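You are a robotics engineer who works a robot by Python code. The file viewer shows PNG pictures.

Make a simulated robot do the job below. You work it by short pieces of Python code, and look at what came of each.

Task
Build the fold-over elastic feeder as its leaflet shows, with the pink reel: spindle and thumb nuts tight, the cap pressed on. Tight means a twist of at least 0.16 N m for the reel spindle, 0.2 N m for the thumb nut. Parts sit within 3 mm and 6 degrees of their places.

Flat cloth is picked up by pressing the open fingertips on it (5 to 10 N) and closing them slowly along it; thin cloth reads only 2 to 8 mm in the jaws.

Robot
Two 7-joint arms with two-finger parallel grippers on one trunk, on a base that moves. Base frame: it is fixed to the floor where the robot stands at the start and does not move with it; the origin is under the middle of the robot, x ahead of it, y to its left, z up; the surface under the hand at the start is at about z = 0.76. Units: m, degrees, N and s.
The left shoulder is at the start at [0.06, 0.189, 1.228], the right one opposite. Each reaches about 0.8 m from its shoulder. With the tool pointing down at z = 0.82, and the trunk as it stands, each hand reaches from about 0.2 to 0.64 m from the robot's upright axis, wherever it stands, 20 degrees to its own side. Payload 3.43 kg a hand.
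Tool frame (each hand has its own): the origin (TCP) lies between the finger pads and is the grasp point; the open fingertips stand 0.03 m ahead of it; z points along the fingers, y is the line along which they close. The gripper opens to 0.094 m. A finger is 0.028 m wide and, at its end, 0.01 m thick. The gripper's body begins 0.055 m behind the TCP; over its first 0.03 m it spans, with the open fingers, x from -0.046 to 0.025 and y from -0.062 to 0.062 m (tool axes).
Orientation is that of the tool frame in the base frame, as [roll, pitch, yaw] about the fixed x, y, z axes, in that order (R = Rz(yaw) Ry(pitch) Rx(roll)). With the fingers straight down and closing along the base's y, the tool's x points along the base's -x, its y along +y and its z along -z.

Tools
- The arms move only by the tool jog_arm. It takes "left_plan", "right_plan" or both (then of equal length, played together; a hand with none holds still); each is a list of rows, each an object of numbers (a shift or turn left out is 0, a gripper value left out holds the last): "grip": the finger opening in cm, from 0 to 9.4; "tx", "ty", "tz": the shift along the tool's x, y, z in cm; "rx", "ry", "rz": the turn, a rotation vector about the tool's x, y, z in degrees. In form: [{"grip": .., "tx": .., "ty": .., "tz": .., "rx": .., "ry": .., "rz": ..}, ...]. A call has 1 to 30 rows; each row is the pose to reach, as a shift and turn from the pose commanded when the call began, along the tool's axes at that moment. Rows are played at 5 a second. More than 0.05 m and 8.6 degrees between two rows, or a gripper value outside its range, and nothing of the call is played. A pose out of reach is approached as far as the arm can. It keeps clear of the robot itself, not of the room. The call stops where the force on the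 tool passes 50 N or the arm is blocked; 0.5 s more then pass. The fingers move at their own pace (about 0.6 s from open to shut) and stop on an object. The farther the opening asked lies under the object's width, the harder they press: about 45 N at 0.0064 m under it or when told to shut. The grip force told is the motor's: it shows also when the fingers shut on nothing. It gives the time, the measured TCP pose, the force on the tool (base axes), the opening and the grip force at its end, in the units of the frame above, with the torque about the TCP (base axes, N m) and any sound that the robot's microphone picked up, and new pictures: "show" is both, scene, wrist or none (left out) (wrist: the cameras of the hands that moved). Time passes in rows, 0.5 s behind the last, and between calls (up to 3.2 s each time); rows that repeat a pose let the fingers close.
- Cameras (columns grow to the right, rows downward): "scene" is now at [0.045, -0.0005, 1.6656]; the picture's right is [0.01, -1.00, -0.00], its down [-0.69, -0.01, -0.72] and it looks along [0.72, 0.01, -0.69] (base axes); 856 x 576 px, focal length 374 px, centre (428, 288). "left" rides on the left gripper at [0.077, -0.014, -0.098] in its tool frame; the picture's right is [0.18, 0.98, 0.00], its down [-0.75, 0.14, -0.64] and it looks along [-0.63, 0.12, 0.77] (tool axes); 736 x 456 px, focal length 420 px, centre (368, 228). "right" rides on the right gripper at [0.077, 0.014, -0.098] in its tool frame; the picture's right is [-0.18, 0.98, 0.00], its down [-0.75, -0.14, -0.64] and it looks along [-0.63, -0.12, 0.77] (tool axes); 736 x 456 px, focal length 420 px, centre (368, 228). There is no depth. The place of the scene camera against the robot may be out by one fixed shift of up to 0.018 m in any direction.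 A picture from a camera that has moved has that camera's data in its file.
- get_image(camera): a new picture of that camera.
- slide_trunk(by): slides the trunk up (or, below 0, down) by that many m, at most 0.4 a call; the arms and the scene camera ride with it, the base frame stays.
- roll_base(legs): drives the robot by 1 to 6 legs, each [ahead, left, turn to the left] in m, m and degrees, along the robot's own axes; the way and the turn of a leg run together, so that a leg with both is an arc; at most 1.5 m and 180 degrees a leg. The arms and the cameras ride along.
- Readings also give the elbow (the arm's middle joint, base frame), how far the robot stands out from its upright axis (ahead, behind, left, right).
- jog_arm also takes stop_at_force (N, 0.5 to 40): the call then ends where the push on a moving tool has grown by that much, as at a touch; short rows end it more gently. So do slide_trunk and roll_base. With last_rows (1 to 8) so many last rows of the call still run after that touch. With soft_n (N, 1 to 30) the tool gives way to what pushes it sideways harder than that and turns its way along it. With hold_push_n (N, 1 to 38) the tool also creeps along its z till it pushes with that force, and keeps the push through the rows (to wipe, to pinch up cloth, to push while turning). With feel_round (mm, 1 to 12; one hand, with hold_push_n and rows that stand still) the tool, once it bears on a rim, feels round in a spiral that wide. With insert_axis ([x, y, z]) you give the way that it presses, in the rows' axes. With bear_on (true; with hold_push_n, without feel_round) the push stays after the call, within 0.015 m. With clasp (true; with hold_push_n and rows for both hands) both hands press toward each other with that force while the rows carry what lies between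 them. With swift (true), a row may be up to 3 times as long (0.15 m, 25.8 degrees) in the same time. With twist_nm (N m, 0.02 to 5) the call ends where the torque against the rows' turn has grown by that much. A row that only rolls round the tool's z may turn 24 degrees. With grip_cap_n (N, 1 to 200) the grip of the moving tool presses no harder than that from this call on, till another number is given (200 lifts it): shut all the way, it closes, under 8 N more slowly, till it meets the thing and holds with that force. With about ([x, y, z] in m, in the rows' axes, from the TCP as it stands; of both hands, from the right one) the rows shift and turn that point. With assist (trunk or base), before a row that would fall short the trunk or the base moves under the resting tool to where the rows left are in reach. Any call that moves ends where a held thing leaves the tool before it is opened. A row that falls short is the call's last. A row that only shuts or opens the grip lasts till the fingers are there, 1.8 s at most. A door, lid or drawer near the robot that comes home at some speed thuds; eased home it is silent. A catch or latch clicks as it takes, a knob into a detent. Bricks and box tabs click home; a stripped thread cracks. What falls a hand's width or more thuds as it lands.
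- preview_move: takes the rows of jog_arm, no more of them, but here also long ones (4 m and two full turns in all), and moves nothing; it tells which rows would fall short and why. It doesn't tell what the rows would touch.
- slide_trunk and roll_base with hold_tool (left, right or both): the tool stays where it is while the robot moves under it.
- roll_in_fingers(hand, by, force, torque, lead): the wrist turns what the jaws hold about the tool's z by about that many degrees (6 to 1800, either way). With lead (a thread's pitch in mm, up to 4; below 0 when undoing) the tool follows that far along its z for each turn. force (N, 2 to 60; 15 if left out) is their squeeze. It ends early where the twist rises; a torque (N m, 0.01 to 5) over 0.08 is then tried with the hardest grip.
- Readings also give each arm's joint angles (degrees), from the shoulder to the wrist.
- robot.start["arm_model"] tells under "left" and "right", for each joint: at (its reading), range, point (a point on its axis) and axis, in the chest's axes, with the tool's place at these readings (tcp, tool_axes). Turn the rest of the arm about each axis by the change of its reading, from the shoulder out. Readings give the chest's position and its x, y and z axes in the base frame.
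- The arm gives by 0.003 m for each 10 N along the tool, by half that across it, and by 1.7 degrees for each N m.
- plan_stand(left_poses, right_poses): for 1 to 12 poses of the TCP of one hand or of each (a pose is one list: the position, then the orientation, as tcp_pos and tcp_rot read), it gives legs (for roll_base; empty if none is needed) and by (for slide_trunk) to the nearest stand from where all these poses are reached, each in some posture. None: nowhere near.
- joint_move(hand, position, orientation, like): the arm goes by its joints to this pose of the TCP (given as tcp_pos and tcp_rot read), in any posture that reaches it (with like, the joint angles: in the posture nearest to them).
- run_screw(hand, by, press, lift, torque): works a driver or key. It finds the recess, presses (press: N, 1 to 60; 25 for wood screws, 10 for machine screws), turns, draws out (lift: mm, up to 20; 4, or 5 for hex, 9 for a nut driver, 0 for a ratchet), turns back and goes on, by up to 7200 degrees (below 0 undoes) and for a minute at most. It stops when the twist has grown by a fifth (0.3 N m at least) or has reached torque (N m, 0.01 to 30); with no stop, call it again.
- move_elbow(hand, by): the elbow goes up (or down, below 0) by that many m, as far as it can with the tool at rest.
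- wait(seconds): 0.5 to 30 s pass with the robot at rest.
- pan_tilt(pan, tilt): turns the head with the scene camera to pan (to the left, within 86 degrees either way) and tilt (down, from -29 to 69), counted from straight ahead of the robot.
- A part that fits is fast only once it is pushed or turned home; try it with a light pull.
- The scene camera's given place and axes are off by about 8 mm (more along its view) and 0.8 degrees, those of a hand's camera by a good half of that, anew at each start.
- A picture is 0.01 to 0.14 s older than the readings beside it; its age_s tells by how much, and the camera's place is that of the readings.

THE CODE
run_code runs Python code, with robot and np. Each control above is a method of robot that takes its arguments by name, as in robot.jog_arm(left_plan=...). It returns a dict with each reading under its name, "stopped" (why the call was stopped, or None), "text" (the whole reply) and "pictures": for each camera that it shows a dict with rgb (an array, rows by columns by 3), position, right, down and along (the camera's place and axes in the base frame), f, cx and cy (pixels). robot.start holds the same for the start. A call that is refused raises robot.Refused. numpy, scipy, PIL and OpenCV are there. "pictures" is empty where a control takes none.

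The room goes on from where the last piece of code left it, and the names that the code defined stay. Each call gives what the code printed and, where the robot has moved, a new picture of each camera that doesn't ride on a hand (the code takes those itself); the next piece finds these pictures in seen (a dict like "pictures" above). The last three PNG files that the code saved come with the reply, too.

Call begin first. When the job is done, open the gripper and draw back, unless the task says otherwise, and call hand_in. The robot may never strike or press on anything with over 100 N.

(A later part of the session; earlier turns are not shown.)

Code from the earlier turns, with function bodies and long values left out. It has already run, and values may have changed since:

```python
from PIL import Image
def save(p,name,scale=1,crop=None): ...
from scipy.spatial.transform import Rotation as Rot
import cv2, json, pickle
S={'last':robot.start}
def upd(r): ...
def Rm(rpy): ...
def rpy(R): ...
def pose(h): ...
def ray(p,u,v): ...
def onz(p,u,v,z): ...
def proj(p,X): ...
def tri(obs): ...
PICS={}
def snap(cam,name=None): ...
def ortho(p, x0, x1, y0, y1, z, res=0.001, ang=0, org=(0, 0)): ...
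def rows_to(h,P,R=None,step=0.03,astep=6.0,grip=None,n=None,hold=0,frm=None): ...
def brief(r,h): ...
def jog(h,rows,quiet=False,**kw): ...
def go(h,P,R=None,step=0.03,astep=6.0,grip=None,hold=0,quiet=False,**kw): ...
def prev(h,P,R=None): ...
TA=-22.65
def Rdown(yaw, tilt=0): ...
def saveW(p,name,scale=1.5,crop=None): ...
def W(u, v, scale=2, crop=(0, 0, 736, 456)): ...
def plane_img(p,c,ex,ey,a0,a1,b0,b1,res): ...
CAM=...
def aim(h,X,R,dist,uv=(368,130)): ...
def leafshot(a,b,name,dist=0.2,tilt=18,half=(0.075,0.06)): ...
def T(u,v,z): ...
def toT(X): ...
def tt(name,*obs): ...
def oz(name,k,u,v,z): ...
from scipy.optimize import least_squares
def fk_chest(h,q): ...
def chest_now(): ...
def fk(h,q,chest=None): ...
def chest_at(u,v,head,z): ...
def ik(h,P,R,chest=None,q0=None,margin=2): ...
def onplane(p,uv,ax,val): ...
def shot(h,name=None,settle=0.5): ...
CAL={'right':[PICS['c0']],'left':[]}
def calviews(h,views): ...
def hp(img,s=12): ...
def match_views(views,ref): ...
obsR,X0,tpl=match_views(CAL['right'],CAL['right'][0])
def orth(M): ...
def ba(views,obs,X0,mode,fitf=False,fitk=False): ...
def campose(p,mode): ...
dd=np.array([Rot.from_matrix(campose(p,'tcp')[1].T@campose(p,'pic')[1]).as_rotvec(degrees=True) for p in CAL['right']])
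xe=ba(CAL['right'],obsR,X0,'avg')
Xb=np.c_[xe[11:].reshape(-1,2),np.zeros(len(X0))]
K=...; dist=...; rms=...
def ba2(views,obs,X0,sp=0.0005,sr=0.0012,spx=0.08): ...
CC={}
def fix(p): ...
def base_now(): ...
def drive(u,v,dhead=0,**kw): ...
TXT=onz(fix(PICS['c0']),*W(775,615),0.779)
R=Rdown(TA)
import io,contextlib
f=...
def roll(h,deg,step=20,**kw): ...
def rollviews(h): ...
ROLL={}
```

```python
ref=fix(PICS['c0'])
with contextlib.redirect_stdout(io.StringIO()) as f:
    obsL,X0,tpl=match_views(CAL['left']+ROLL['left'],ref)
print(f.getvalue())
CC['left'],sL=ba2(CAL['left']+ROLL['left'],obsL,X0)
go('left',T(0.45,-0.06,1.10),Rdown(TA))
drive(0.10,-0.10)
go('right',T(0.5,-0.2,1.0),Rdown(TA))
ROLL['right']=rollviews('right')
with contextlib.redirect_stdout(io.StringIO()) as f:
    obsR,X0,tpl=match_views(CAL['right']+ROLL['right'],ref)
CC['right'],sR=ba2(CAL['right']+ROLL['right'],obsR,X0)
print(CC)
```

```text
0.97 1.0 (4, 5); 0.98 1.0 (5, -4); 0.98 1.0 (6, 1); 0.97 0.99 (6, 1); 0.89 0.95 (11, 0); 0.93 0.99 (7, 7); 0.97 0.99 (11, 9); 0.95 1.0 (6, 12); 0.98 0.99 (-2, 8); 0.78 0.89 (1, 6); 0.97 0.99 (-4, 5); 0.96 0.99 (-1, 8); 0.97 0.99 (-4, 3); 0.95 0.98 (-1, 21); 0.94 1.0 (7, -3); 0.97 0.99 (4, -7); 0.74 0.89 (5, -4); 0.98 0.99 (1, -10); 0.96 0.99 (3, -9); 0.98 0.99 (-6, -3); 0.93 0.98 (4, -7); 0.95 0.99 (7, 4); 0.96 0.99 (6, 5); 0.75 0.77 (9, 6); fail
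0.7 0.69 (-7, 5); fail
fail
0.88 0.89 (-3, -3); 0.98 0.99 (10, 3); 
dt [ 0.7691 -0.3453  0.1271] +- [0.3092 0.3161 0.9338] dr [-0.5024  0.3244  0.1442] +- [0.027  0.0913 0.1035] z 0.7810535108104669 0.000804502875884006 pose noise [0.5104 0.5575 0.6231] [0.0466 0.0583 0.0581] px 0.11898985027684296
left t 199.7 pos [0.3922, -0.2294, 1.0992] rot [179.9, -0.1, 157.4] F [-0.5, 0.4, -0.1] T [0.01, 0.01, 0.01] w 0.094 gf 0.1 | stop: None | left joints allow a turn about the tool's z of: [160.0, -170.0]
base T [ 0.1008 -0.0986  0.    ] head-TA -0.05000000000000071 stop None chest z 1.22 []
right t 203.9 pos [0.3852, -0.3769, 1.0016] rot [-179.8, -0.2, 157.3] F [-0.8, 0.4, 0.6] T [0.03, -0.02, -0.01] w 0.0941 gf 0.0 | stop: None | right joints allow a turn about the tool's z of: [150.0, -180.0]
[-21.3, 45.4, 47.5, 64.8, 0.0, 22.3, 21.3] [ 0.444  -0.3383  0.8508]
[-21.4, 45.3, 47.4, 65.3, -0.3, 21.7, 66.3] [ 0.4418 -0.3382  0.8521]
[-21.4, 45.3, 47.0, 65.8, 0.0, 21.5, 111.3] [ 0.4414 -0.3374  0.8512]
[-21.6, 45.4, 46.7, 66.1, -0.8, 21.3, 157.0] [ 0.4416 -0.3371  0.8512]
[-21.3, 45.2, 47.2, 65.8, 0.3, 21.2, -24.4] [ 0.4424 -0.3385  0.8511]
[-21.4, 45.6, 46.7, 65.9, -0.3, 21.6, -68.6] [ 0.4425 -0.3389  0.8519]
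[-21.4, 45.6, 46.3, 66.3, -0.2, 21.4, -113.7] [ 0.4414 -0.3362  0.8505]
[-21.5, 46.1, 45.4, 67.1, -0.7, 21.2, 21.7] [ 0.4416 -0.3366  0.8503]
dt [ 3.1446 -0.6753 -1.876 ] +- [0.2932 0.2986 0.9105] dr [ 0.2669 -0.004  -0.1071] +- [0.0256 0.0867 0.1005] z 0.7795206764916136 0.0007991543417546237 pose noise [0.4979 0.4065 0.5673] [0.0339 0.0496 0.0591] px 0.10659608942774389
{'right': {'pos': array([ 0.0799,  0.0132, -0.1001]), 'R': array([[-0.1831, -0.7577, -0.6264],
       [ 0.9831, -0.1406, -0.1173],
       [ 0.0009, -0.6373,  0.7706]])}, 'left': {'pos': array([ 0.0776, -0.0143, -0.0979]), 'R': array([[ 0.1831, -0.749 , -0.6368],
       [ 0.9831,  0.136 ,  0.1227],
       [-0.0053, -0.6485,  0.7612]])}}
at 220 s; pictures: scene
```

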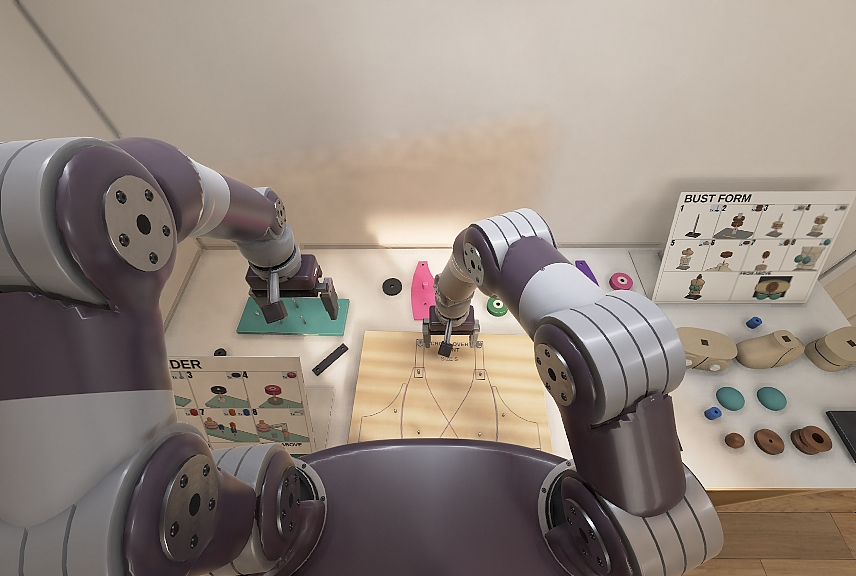

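```python
def body(x,y,z):
    b,a=base_now();return b+Rot.from_euler('z',a,degrees=True).apply([x,y,z])
def park(h,z=1.11,x=0.34):
    p,R=pose(h);s=1 if h=='left' else -1;a=base_now()[1]
    if p[2]<z-0.01:
        P=body(x,s*0.21,z)
        go(h,[p[0],p[1],max(p[2],min(z,p[2]+0.08))],quiet=True)
    return go(h,body(x,s*0.21,z),Rdown(a))
def look(h,name=None,settle=0.5):
    p=fix(shot(h,None,settle))
    if name: PICS[name]=p
    return p
park('right')
go('left',body(0.34,0.21,1.12),Rdown(TA))
drive(0.19,0.10)
go('left',T(0.60,0.31,1.10),Rdown(TA))
R=Rdown(TA)
go('left',T(0.62,0.32,0.90),R)
p=look('left','pl1');saveW(p,'a.png',2)
print(S['last']['text'])
```

```text
right t 224.0 pos [0.2881, -0.4564, 1.1085] rot [179.8, 0.0, 157.1] F [0.4, 0.2, -0.4] T [-0.03, -0.03, 0.02] w 0.0941 gf 0.0 | stop: None | right joints allow a turn about the tool's z of: [170.0, -160.0]
left t 225.3 pos [0.4496, -0.0682, 1.1201] rot [179.9, -0.1, 157.4] F [0.3, -1.4, 0.7] T [0.03, 0.02, -0.02] w 0.094 gf 0.0 | stop: None | left joints allow a turn about the tool's z of: [160.0, -170.0]
base T [0.1931 0.0997 0.    ] head-TA -0.25 stop None chest z 1.243 []
left t 228.6 pos [0.6738, 0.0555, 1.0998] rot [-180.0, -0.2, 157.5] F [0.1, -0.2, -0.4] T [-0.01, 0.03, -0.02] w 0.094 gf 0.0 | stop: None | left joints allow a turn about the tool's z of: [160.0, -170.0]
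left t 230.5 pos [0.6959, 0.056, 0.9002] rot [-179.9, 0.3, 157.1] F [-0.3, -1.1, -0.2] T [-0.01, 0.03, 0.0] w 0.094 gf 0.1 | stop: None | left joints allow a turn about the tool's z of: [160.0, -170.0]
t: 231.0
left_tcp_pos: [0.696, 0.0561, 0.9006]
left_tcp_rot: [-179.9, 0.2, 157.1]
left_wrist_force: [-0.2, 0.8, 0.1]
left_mean force: [0.18, 0.18, 0.1]
left_torque: [-0.01, -0.04, -0.01]
left_gripper_width: 0.094
left_grasp_force: 0.1
left_joint angles: [5.2, 35.0, 51.1, 76.0, 0.3, 17.6, -5.5]
left_elbow: [0.5833, 0.0951, 1.3544]
right_tcp_pos: [0.4491, -0.3077, 1.1083]
right_tcp_rot: [179.8, 0.0, 157.2]
right_wrist_force: [-0.2, -0.2, 0.1]
right_mean force: [-0.25, -0.25, 0.03]
right_torque: [-0.03, 0.01, -0.01]
right_gripper_width: 0.0941
right_grasp_force: 0.1
right_joint angles: [4.4, -9.1, 44.2, 109.1, 0.3, 35.7, -4.6]
right_elbow: [0.2816, -0.2218, 1.5125]
trunk travel left (down, up): [-0.819, 0.171]
robot x, y, heading: [0.2165, 0.0176, -22.9]
stands out: [0.475, 0.253, 0.284, 0.272]
chest position: [0.2163, 0.0173, 1.2468]
chest axes: [[0.922, -0.3871, -0.0016], [0.3871, 0.922, -0.0001], [0.0015, -0.0005, 1.0]]
head pan, tilt: [0.0, 54.9]
at 231 s; pictures: scene, a.png
```

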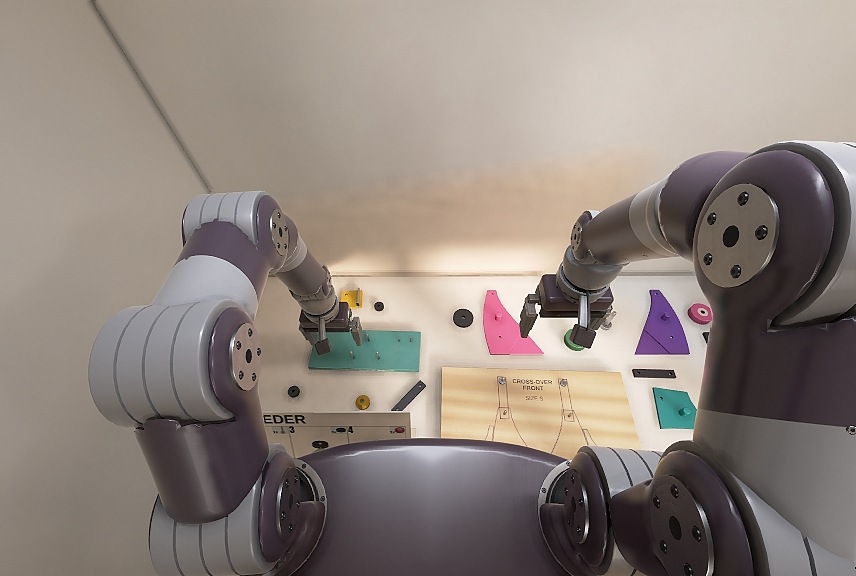

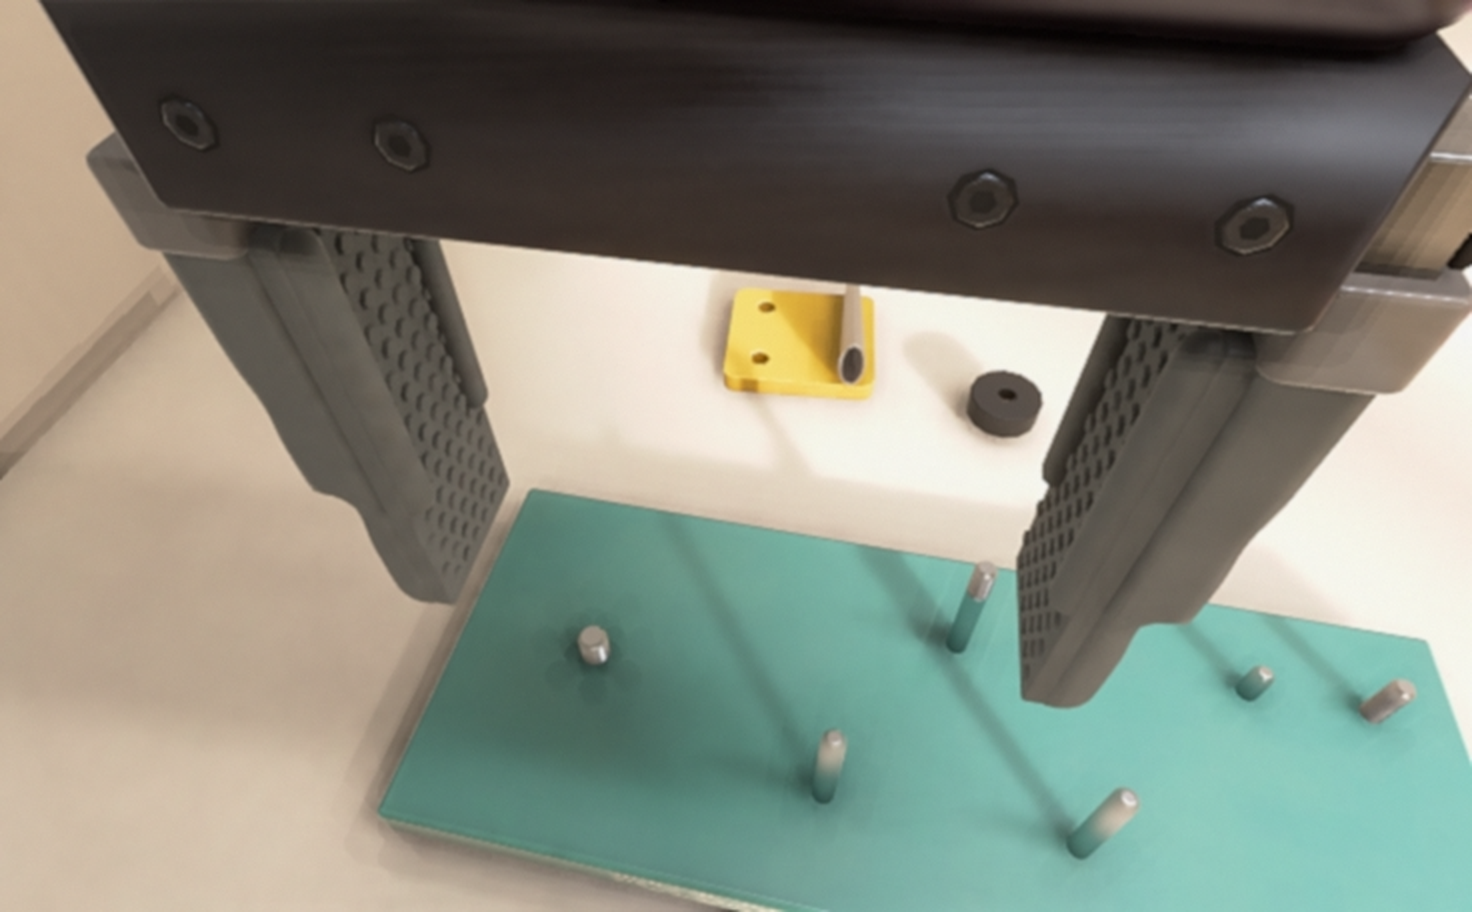

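```python
go('left',T(0.645,0.32,0.88),Rdown(TA+80))
look('left','pl2')
go('left',T(0.645,0.36,0.875),Rdown(TA),quiet=True)
look('left','pl6')
go('left',T(0.645,0.33,0.89),Rdown(TA-85))
look('left','pl3')
go('left',T(0.68,0.29,0.90),Rdown(TA-150))
look('left','pl5')
go('left',T(0.645,0.22,0.88),Rdown(TA-85))
look('left','pl7')
go('left',T(0.63,0.20,0.88),Rdown(TA))
look('left','pl4')
def sheet(names,fn,scale=1.0,cols=2):
    ims=[Image.fromarray(PICS[n]['rgb']).rotate(180).resize((int(736*scale),int(456*scale)),Image.LANCZOS) for n in names]
    w,h=ims[0].size;o=Image.new('RGB',(w*cols,h*((len(ims)+cols-1)//cols)))
    for i,im in enumerate(ims): o.paste(im,(w*(i%cols),h*(i//cols)))
    o.save(fn)
sheet(['pl2','pl6','pl3','pl5','pl7','pl4'],'a.png')
```

```text
left t 234.2 pos [0.7185, 0.048, 0.8796] rot [-179.7, 0.1, -122.3] F [0.7, -0.7, 0.6] T [0.0, 0.0, 0.01] w 0.094 gf 0.1 | stop: None | left joints allow a turn about the tool's z of: [240.0, -90.0]
left t 241.7 pos [0.7219, 0.0557, 0.8915] rot [179.9, -0.2, 72.0] F [-0.4, -0.5, 0.2] T [-0.02, -0.01, 0.0] w 0.094 gf 0.1 | stop: None | left joints allow a turn about the tool's z of: [80.0, -260.0]
left t 244.8 pos [0.7386, 0.006, 0.8987] rot [179.9, -0.1, 7.2] F [-0.3, 0.0, 0.3] T [0.0, 0.01, -0.01] w 0.094 gf 0.1 | stop: None | left joints allow a turn about the tool's z of: [20.0, -320.0]
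left t 247.9 pos [0.6806, -0.0453, 0.8806] rot [-179.7, 0.1, 72.4] F [-0.4, -0.3, -0.5] T [-0.02, 0.03, 0.0] w 0.094 gf 0.1 | stop: None | left joints allow a turn about the tool's z of: [90.0, -240.0]
left t 251.8 pos [0.6589, -0.0588, 0.8804] rot [-179.9, -0.1, 157.9] F [-0.9, 0.1, -0.7] T [0.0, 0.03, 0.0] w 0.094 gf 0.0 | stop: None | left joints allow a turn about the tool's z of: [180.0, -160.0]
at 252 s; pictures: scene, a.png
```

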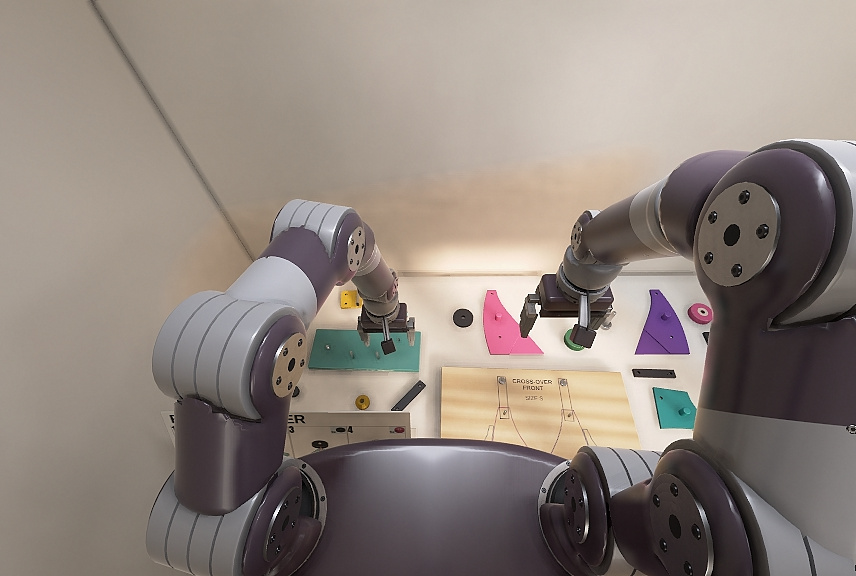

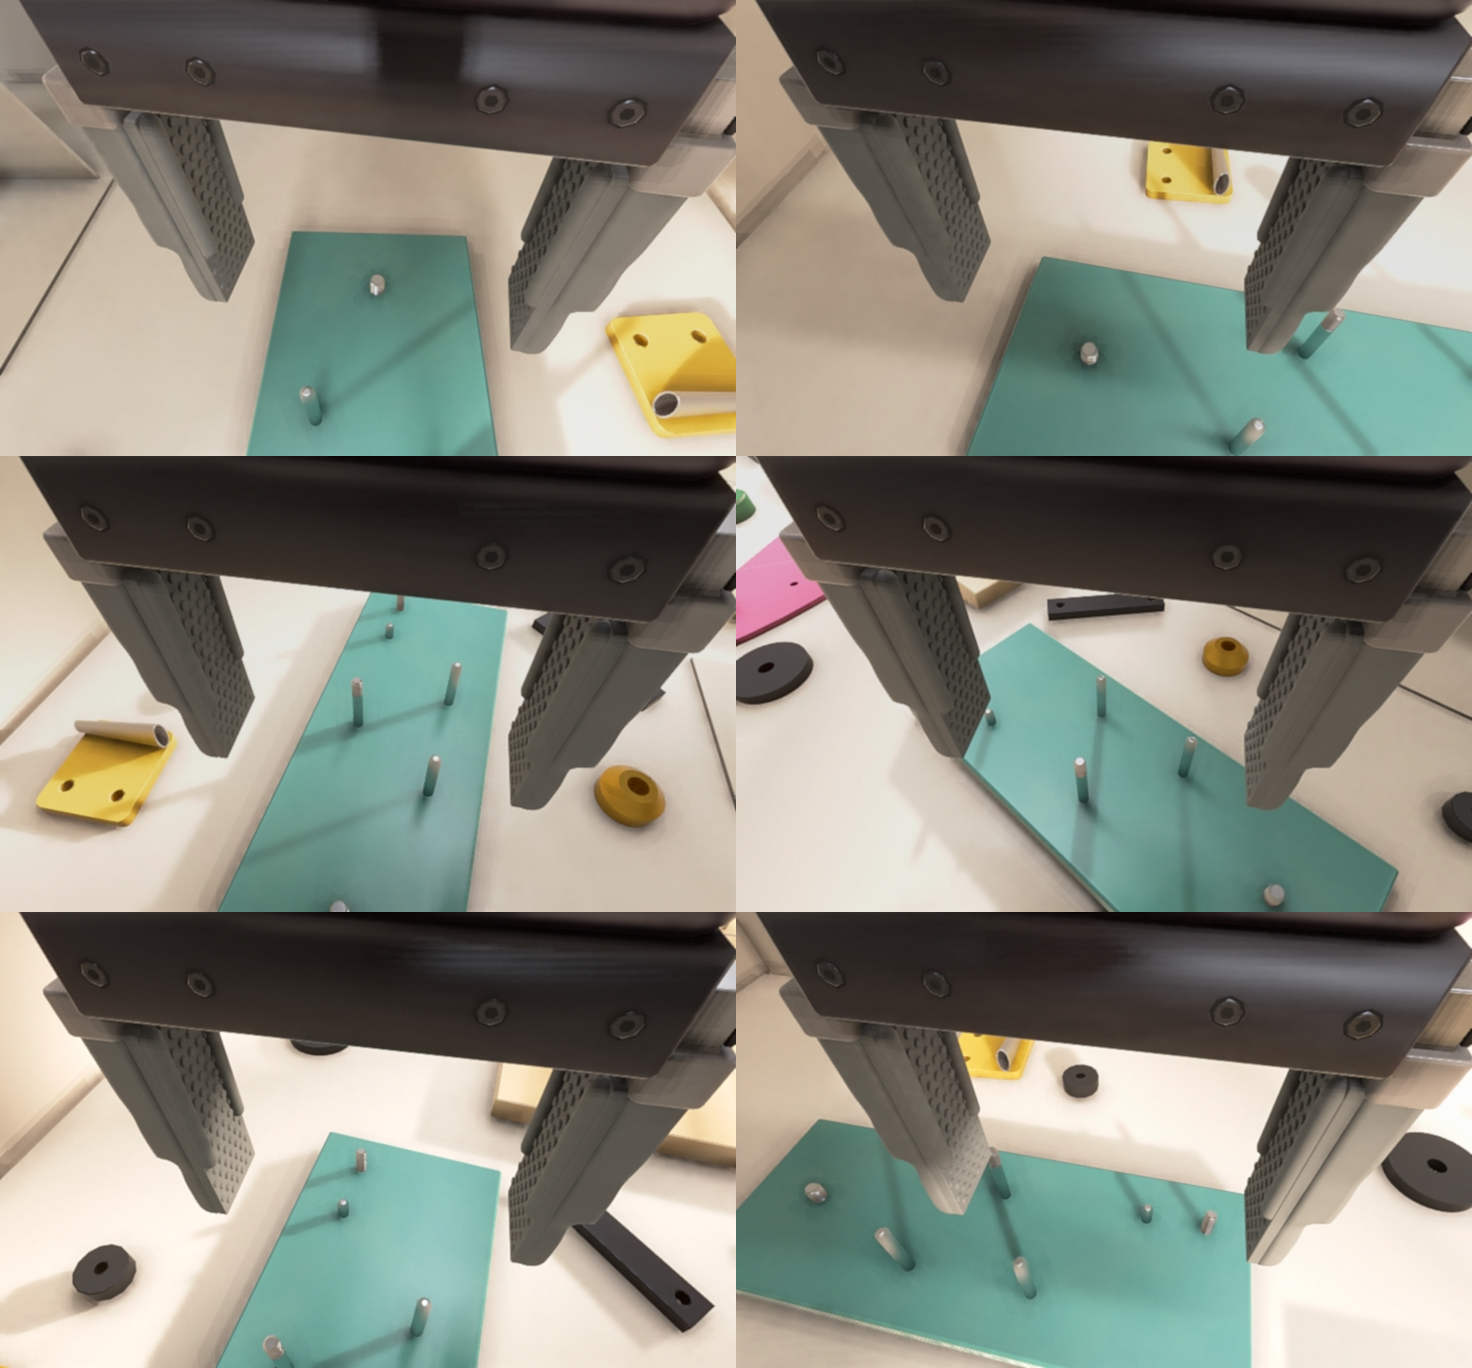

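```python
from PIL import ImageDraw
def circ(C,r,n=48,ax=(np.array([1.,0,0]),np.array([0,1.,0]))):
    a=np.linspace(0,2*np.pi,n+1);return np.asarray(C)+r*(np.cos(a)[:,None]*ax[0]+np.sin(a)[:,None]*ax[1])
def zoom(p,X,curves=(),half=30,k=6,label='',dots=()):
    c=np.round(proj(p,X)).astype(int);x0,y0=c[0]-half,c[1]-half
    im=Image.fromarray(p['rgb']).crop((x0,y0,x0+2*half,y0+2*half)).resize((2*half*k,2*half*k),Image.BICUBIC).rotate(180)
    d=ImageDraw.Draw(im);N=2*half*k
    def f(q): return (N-(q[0]-x0+0.5)*k,N-(q[1]-y0+0.5)*k)
    cols=[(255,0,0),(0,0,255),(255,255,0),(255,0,255),(0,255,255),(0,255,0)]
    for i,cv in enumerate(curves):
        for q in proj(p,cv)[::1]:
            a=f(q);d.ellipse([a[0]-.8,a[1]-.8,a[0]+.8,a[1]+.8],fill=cols[i%6])
    for i,Xd in enumerate(dots):
        a=f(proj(p,Xd));d.line([a[0]-5,a[1],a[0]+5,a[1]],fill=cols[i%6]);d.line([a[0],a[1]-5,a[0],a[1]+5],fill=cols[i%6])
    d.text((3,3),label,fill=(255,255,0))
    im.info['map']=(x0,y0,k,N);return im
def montage(ims,fn,cols=4):
    w,h=ims[0].size;o=Image.new('RGB',(w*min(cols,len(ims)),h*((len(ims)+cols-1)//cols)))
    for i,im in enumerate(ims): o.paste(im,(w*(i%cols),h*(i//cols)))
    o.save(fn);S['mont']=(ims,cols,w,h)
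def M(x,y):
    ims,cols,w,h=S['mont'];i=int(y//h)*cols+int(x//w);x0,y0,k,N=ims[i].info['map']
    return x0-0.5+(N-x%w)/k,y0-0.5+(N-y%h)/k
def SH(x,y,names=['pl2','pl6','pl3','pl5','pl7','pl4']):
    i=int(y//456)*2+int(x//736);return (PICS[names[i]],735-x%736,455-y%456)
def t3(name,*obs):
    X,e=tri(obs);print(name,'T',toT(X),np.array(e).tolist());return X
F={}
F['stud']=t3('stud',SH(377,280),SH(1089,348),SH(1274,895),SH(813,1190),(PICS['pl1'],*W(593,636)))
F['L']=t3('L',SH(306,391),SH(1258,425),SH(435,760),SH(1192,741),SH(879,1233),(PICS['pl1'],*W(834,738)))
F['R']=t3('R',SH(457,666),SH(1101,679),SH(425,1303),SH(1019,1262),(PICS['pl1'],*W(1128,797)))
F['B']=t3('B',SH(1338,314),SH(357,682),SH(1080,762),SH(272,1343),(PICS['pl1'],*W(987,570)))
F['pin']=t3('pin',SH(390,626),SH(989,712),SH(343,1203),SH(1148,1207),(PICS['pl1'],*W(1265,673)))
F['s2']=t3('s2',SH(361,1153),SH(1212,1215),(PICS['pl1'],*W(1406,686)))
F['cBL']=t3('cBL',SH(467,237),SH(1042,257),SH(819,1119),(PICS['pl1'],*W(530,489)))
F['cFL']=t3('cFL',SH(293,232),SH(1398,871),(PICS['pl1'],*W(380,808)))
F['cFR']=t3('cFR',SH(507,610),SH(1030,624),SH(501,1171))
F['cBR']=t3('cBR',SH(330,1132),(PICS['pl1'],*W(1426,641)))
F['cone']=t3('cone',SH(638,785),SH(1228,646))
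F['nut1']=t3('nut1',SH(101,1268),SH(1080,1076),(PICS['pl1'],*W(1006,394)))
F['disc']=t3('disc',SH(766,667),SH(1437,1165))
F['fh1']=t3('fh1',SH(640,340),SH(1166,180),SH(118,795),(PICS['pl1'],*W(760,358)))
F['fh2']=t3('fh2',SH(698,336),SH(1167,151),SH(67,785),(PICS['pl1'],*W(766,307)))
ims=[]
for nm,vs,r in (('stud',['pl2','pl6','pl5','pl4'],0.004),('L',['pl2','pl6','pl3','pl5'],0.003),('B',['pl6','pl3','pl5','pl7'],0.003)):
    for v in vs:
        X=F[nm];ims.append(zoom(PICS[v],X-[0,0,0.008],[circ(X,r),circ([X[0],X[1],0.7745],r)],half=30,k=6,label=nm+v,dots=[X]))
montage(ims,'a.png')
```

```text
stud T [0.6495 0.3675 0.7854] [[-2.0, -1.8], [-0.8, -1.4], [-3.3, -0.2], [0.6, 1.8], [-0.2, -1.2]]
L T [0.6211 0.2987 0.8124] [[-1.8, -1.6], [-0.2, -0.3], [-0.2, 0.7], [-1.5, -0.0], [0.1, 1.0], [0.4, -1.3]]
R T [0.6196 0.2345 0.8119] [[0.9, 0.7], [-0.3, -0.0], [0.5, 0.4], [0.6, -0.1], [-0.1, -1.6]]
B T [0.67   0.2652 0.8172] [[-1.2, -0.2], [0.4, 0.7], [-0.8, -0.7], [0.4, -0.2], [0.1, -0.6]]
pin T [0.6699 0.1855 0.7884] [[0.6, 0.6], [0.5, -0.1], [0.2, 1.0], [1.6, -1.0], [0.1, -0.9]]
s2 T [0.6697 0.1531 0.7925] [[0.8, 1.8], [0.9, 0.2], [0.7, -1.7]]
cBL T [0.7048 0.408  0.775 ] [[-0.2, 0.1], [-0.2, 0.5], [0.1, -0.0], [0.1, -0.6]]
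cFL T [0.5969 0.4089 0.7776] [[-0.8, 0.2], [-1.0, 0.1], [-0.8, -0.8]]
cFR T [0.5886 0.1324 0.776 ] [[0.4, -1.0], [0.1, 1.0], [0.3, 0.3]]
cBR T [0.6966 0.1305 0.7766] [[-0.1, 0.4], [0.5, -0.1]]
cone T [0.5105 0.264  0.776 ] [[0.3, -0.4], [0.1, 0.4]]
nut1 T [0.78   0.2475 0.7747] [[1.0, -0.0], [0.2, 0.3], [-0.4, -0.8]]
disc T [0.7443 0.0147 0.7712] [[0.1, 0.0], [0.1, -0.1]]
fh1 T [0.7877 0.3425 0.7707] [[-1.1, 0.5], [-0.3, 0.1], [-0.6, -0.2], [0.2, -0.4]]
fh2 T [0.8193 0.345  0.7709] [[-1.3, 0.4], [0.0, 0.3], [-1.1, -0.4], [0.0, -0.3]]
at 252 s; pictures: a.png
```

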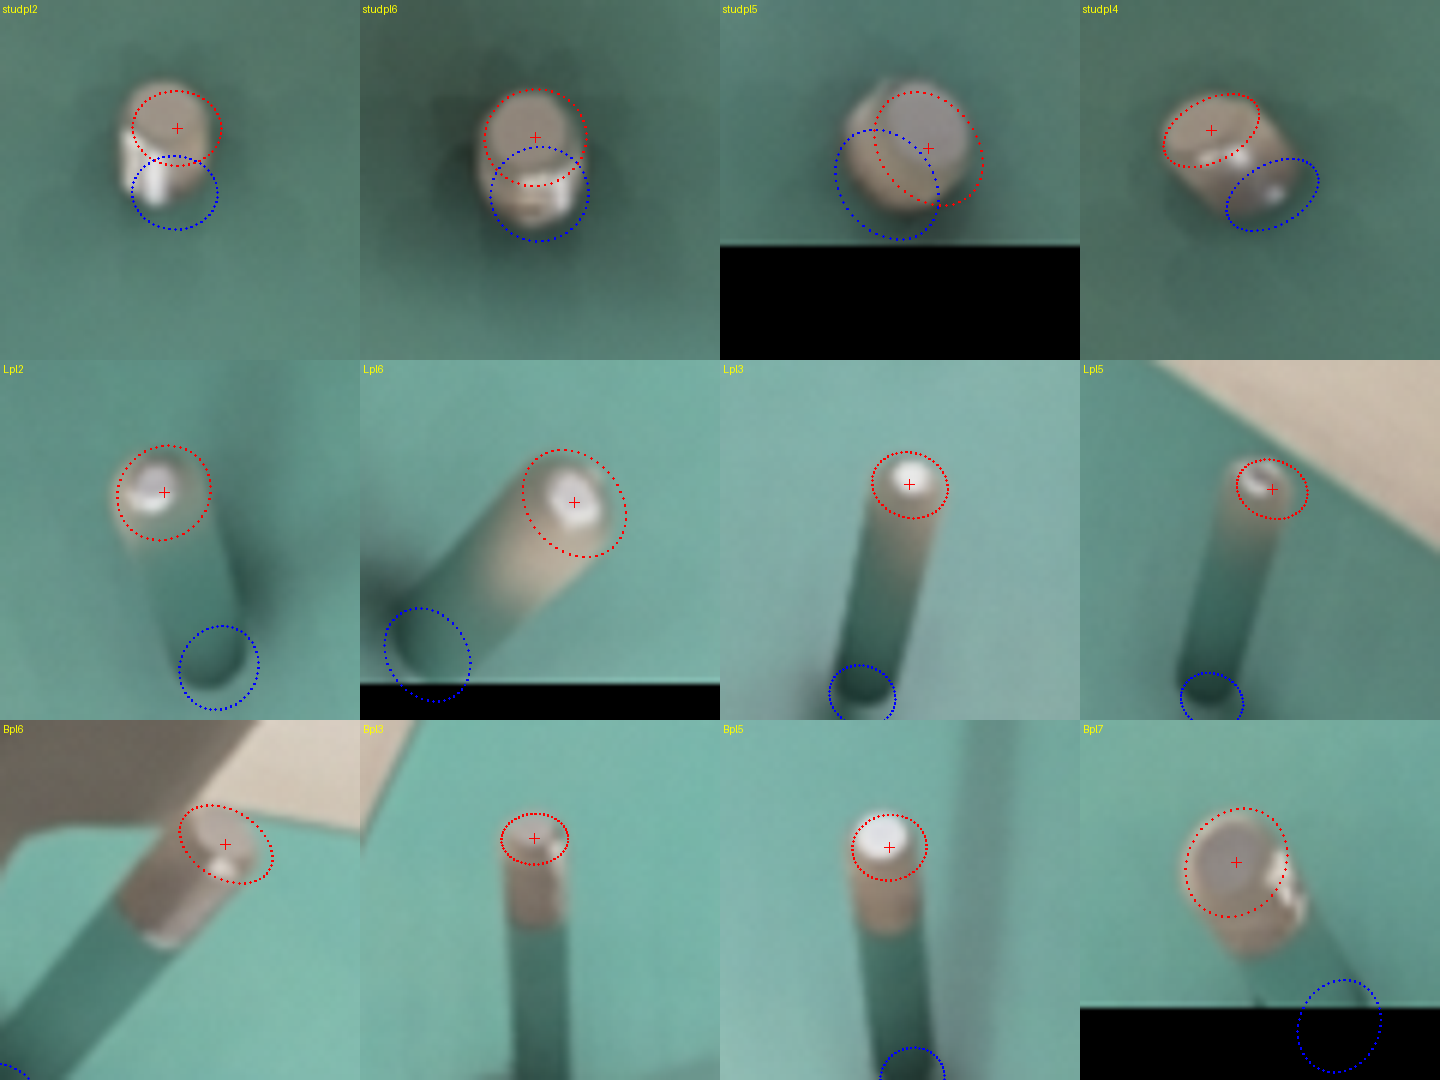

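```python
def grip(h,cm,quiet=True,**kw):
    return jog(h,[dict(grip=cm)]*2,quiet=quiet,**kw)
def best(h):
    p=look(h);return p
grip('left',0.0,grip_cap_n=15)
go('left',T(0.615,0.17,0.825),Rdown(TA))
p=look('left','closedL');saveW(p,'a.png',2);print(p['P'])
r=jog('left',[dict(tz=0.15*(i+1)) for i in range(18)],stop_at_force=3)
p=look('left');print(p['P'],S['last']['left_mean force'],p['tcp'])
go('left',T(0.615,0.17,0.87),Rdown(TA))
```

```text
left t 259.2 pos [0.6327, -0.0798, 0.8238] rot [179.9, 0.2, 157.2] F [0.0, 0.3, 0.0] T [-0.04, 0.01, 0.02] w 0.0 gf 19.3 | stop: None | left joints allow a turn about the tool's z of: [190.0, -150.0]
[ 0.6329 -0.0797  0.8246]
left t 263.1 pos [0.6321, -0.0807, 0.8077] rot [180.0, 0.2, 157.2] F [0.1, 0.4, -1.1] T [0.0, 0.0, 0.02] w 0.0 gf 19.7 | stop: stopped in row 14 (left hand): the force on the tool changed by as much as was asked; the commanded pose now lies on the row's line, as far along as the tool got | left joints allow a turn about the tool's z of: [190.0, -150.0] ; stopped in row 14 (left hand): the force on the tool changed by as much as was asked; the commanded pose now lies on the row's line, as far along as the tool got
[ 0.6326 -0.0808  0.807 ] [0.13, 0.27, -0.37] [ 0.6321 -0.0807  0.8078]
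left t 264.5 pos [0.6336, -0.0775, 0.8688] rot [-180.0, -0.1, 157.2] F [0.7, -0.3, 0.3] T [-0.02, 0.01, 0.01] w 0.0 gf 19.3 | stop: None | left joints allow a turn about the tool's z of: [190.0, -150.0]
at 265 s; pictures: scene, a.png
```

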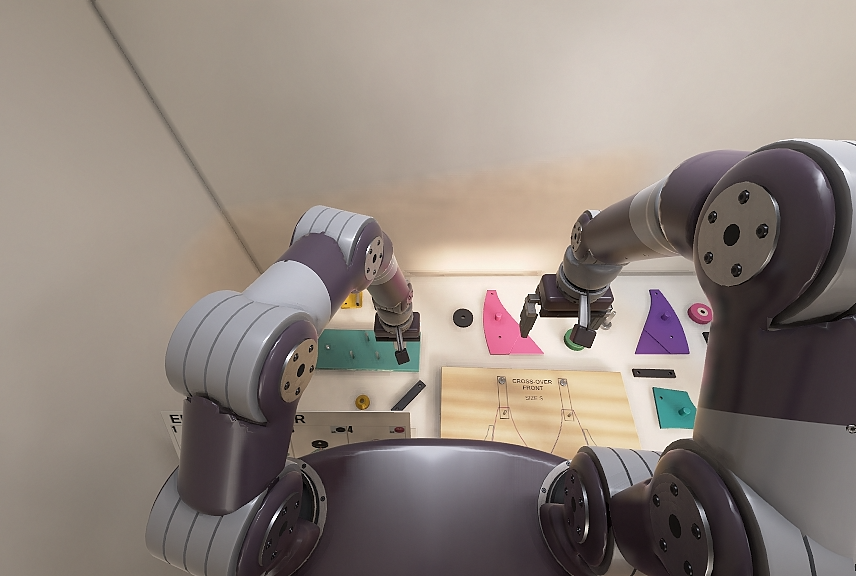

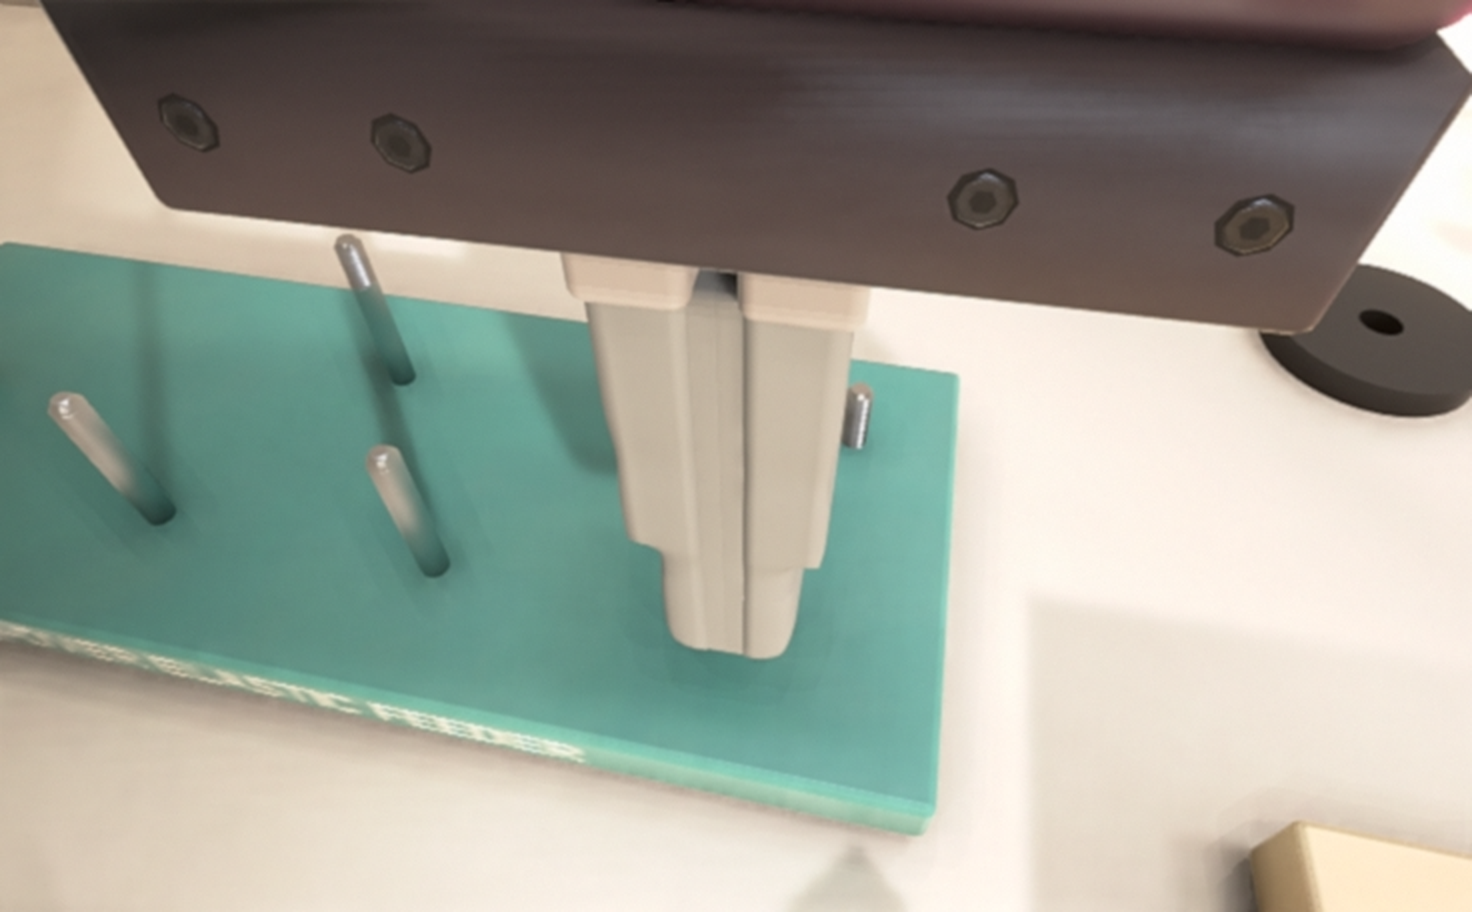

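```python
grip('left',9.4,grip_cap_n=200)
go('left',T(0.58,0.2,1.0),Rdown(TA),quiet=True)
go('left',T(0.55,0.28,1.11),Rdown(TA),quiet=True)
drive(0.22,-0.50)
go('left',T(0.69,-0.35,0.92),Rdown(TA))
look('left','sp1')
go('left',T(0.72,-0.37,0.91),Rdown(TA+75))
look('left','sp2')
go('left',T(0.74,-0.33,0.91),Rdown(TA-75))
look('left','sp3')
go('left',T(0.76,-0.29,0.92),Rdown(TA))
look('left','sp4')
sheet(['sp1','sp2','sp3','sp4'],'a.png')
```

```text
base T [ 0.2188 -0.5011  0.    ] head-TA -0.15000000000000213 stop None chest z 1.247 []
left t 274.3 pos [0.5023, -0.5903, 0.9211] rot [-180.0, -0.1, 157.6] F [0.5, 0.3, 0.4] T [0.04, 0.01, 0.05] w 0.0937 gf 0.1 | stop: None | left joints allow a turn about the tool's z of: [170.0, -160.0]
left t 277.7 pos [0.5217, -0.6189, 0.9085] rot [179.7, 0.1, -127.7] F [-0.3, 0.2, -0.3] T [-0.01, 0.02, -0.02] w 0.0937 gf 0.1 | stop: None | left joints allow a turn about the tool's z of: [250.0, -90.0]
left t 283.6 pos [0.5561, -0.5884, 0.9101] rot [-179.9, 0.3, 82.6] F [0.3, -0.5, -0.3] T [-0.02, 0.0, 0.02] w 0.0937 gf 0.1 | stop: None | left joints allow a turn about the tool's z of: [100.0, -240.0]
left t 287.0 pos [0.5882, -0.5597, 0.9202] rot [180.0, 0.3, 157.3] F [0.0, 0.0, -0.2] T [0.0, 0.03, -0.01] w 0.0937 gf 0.1 | stop: None | left joints allow a turn about the tool's z of: [170.0, -170.0]
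at 288 s; pictures: scene, a.png
```

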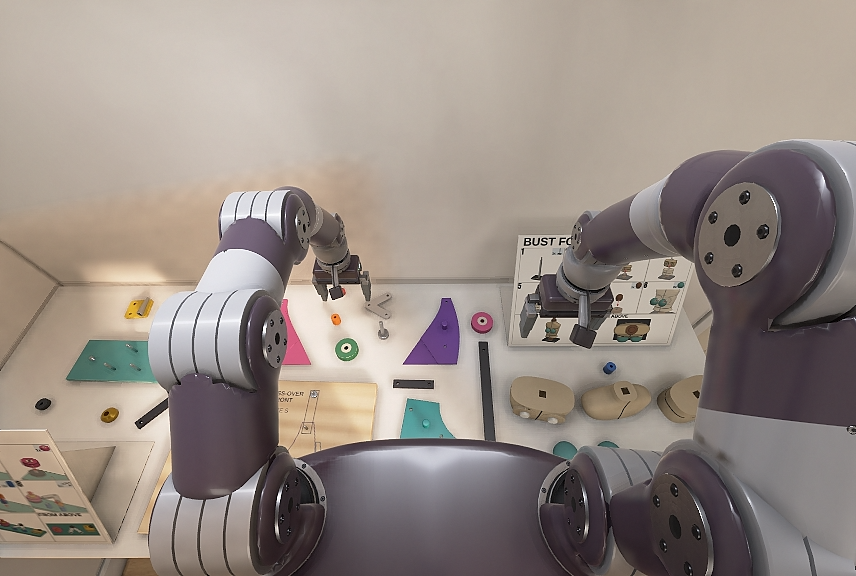

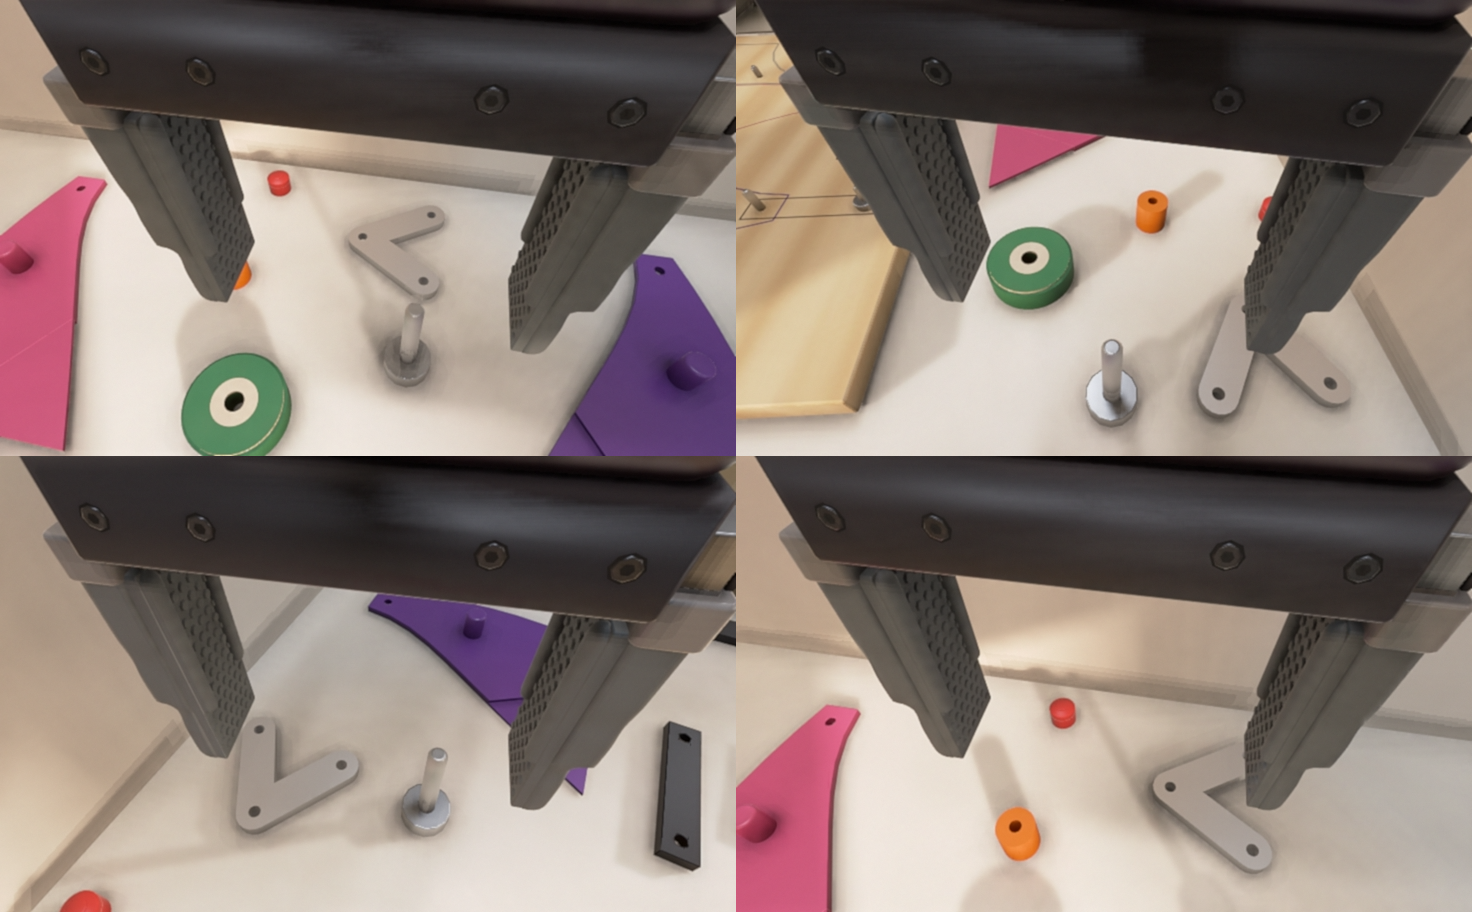

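```python
nm=['sp1','sp2','sp3','sp4']
def s_(x,y): return SH(x,y,nm)
F['spT']=t3('spindle top',s_(416,311),s_(1111,347),s_(438,754))
F['orange']=t3('orange',s_(1152,200),s_(1015,826))
F['cap']=t3('cap',s_(279,177),s_(1063,707))
F['bA']=t3('bridge apex',s_(362,237),s_(254,811),s_(1170,787))
F['b1']=t3('bridge near',s_(423,281),s_(1218,394),s_(341,765),s_(1252,850))
F['b2']=t3('bridge far',s_(431,215),s_(1330,383),s_(259,729))
F['green']=t3('green',s_(234,401),s_(1029,258))
for a in (s_(330,176),s_(1100,692),s_(120,783),s_(1400,365)): print('edge',toT(onz(*a,0.7635)))
X=F['spT'];ims=[]
for v in nm[:3]:
    ims.append(zoom(PICS[v],X-[0,0,0.03],[circ(X,0.004),circ([X[0],X[1],0.7755],0.013),circ([X[0],X[1],0.7635],0.013),circ([X[0],X[1],0.7755],0.004)],half=55,k=4,label=v,dots=[X]))
X=F['cap']
for v in ('sp1','sp4'):
    ims.append(zoom(PICS[v],X-[0,0,0.007],[circ(X,0.009),circ([X[0],X[1],0.7635],0.009)],half=22,k=10,label=v,dots=[X]))
X=F['orange']
ims.append(zoom(PICS['sp4'],X-[0,0,0.012],[circ(X,0.011),circ([X[0],X[1],0.7635],0.011),circ(X,0.0035)],half=44,k=5,label=v,dots=[X]))
montage(ims,'a.png',3)
```

```text
spindle top T [ 0.722  -0.3687  0.8297] [[0.7, 0.8], [0.4, -1.0], [-0.2, 0.0]]
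orange T [ 0.7647 -0.2359  0.7845] [[0.7, -0.4], [-0.1, 1.1]]
cap T [ 0.8592 -0.2399  0.7744] [[0.5, -0.3], [-0.5, 0.4]]
bridge apex T [ 0.8126 -0.3219  0.7685] [[0.0, -0.0], [-0.4, -0.6], [-0.4, 0.6]]
bridge near T [ 0.7817 -0.3724  0.7673] [[-0.0, -0.5], [0.8, 0.2], [0.4, -0.0], [-0.4, 0.8]]
bridge far T [ 0.8458 -0.3722  0.7681] [[-0.2, 0.0], [1.0, -0.1], [0.6, 0.3]]
green T [ 0.6755 -0.2772  0.7795] [[0.0, 0.0], [0.0, -0.0]]
edge [ 0.8803 -0.279   0.7635]
edge [ 0.8862 -0.2617  0.7635]
edge [ 0.9034 -0.3015  0.7635]
edge [ 0.8945 -0.3639  0.7635]
at 288 s; pictures: a.png
```

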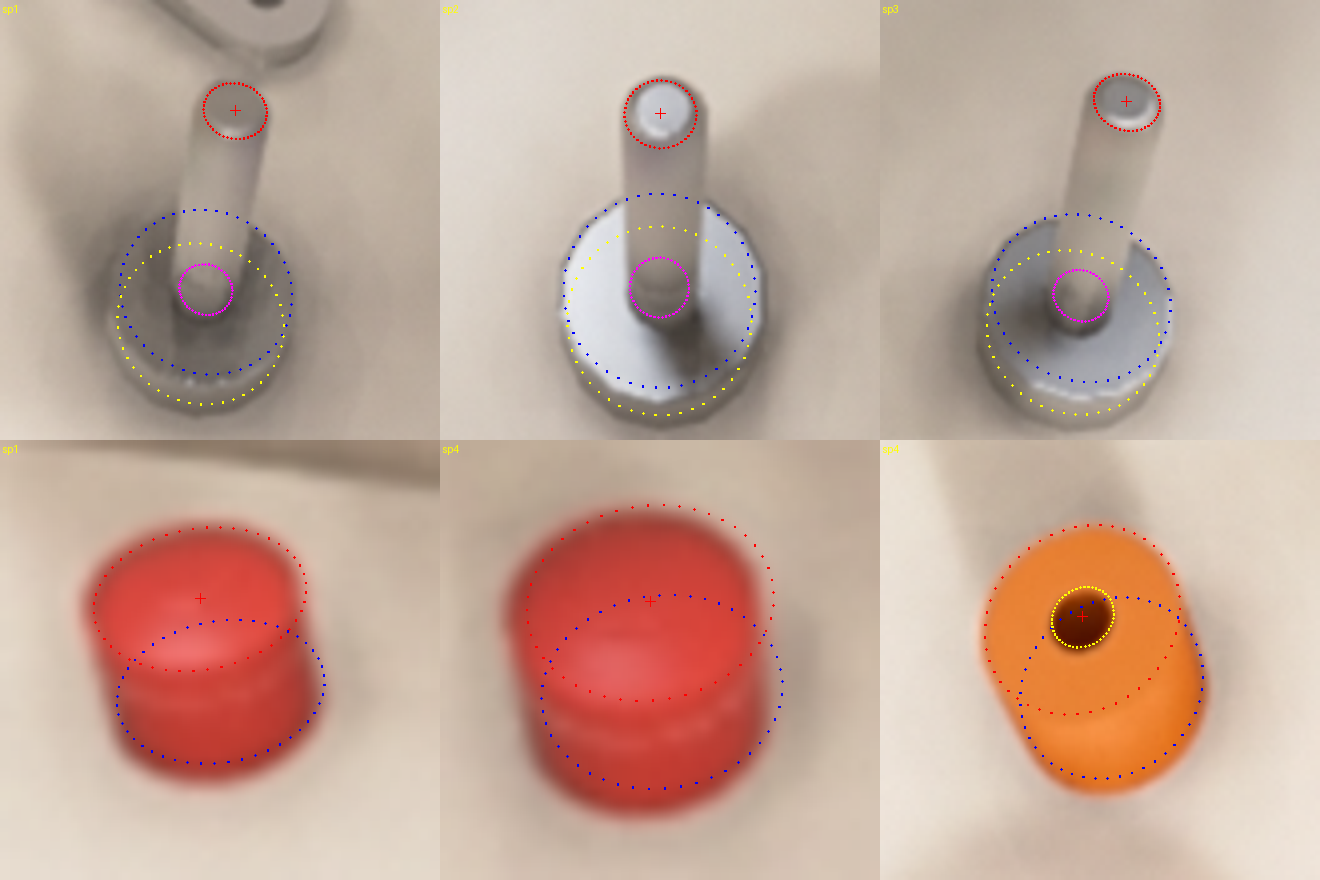

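```python
ZT=0.7603
def intool(p,X): return p['R'].T@(np.asarray(X)-p['P'])
def tool(p,x): return p['P']+p['R']@np.asarray(x,float)
def shift(h,dx=0,dy=0,dz=0,rz=0,rx=0,ry=0,step=0.02,quiet=True,**kw):
    d=np.array([dx,dy,dz]);rv=np.array([rx,ry,rz],float)
    n=int(max(1,np.ceil(np.linalg.norm(d)/step),np.ceil(np.linalg.norm(rv)/6)))
    return jog(h,[dict(zip(('tx','ty','tz','rx','ry','rz'),map(float,np.r_[d*100,rv]*(i+1)/n))) for i in range(n)],quiet=quiet,**kw)
def upd_best(h,p):
    # use the averaged pose as the present estimate
    S['last'][h+'_tcp_pos']=list(p['P']);S['last'][h+'_tcp_rot']=list(rpy(p['R']))
_look=look
def look(h,name=None,settle=0.5):
    p=_look(h,name,settle);upd_best(h,p);return p
X=F['spT']
go('left',[X[0],X[1],0.88],Rdown(TA),grip=5.6)
look('left')
go('left',[X[0],X[1],0.815],Rdown(TA),step=0.015)
p=look('left','sp5');print(intool(p,X),rpy(p['R']))
c=lambda z,r:circ([X[0],X[1],z],r)
im=zoom(p,X-[0,0,0.04],[c(0.8297,0.0033),c(0.772,0.014),c(ZT,0.014),c(0.772,0.0048)],half=110,k=4,dots=[tool(p,[0,0,p['P'][2]-0.772])]);montage([im],'a.png')
```

```text
left t 288.9 pos [0.5264, -0.6203, 0.8804] rot [179.8, 0.1, 157.2] F [0.0, 0.7, 0.0] T [0.01, 0.02, 0.04] w 0.0561 gf 0.0 | stop: None | left joints allow a turn about the tool's z of: [180.0, -160.0]
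left t 290.8 pos [0.5226, -0.6188, 0.8147] rot [-179.9, -0.1, 157.3] F [-0.4, -0.1, 0.1] T [-0.04, 0.0, 0.04] w 0.0561 gf 0.1 | stop: None | left joints allow a turn about the tool's z of: [180.0, -160.0]
[-0.0017  0.0003 -0.015 ] [-179.9197   -0.0621  157.3713]
at 291 s; pictures: scene, a.png
```

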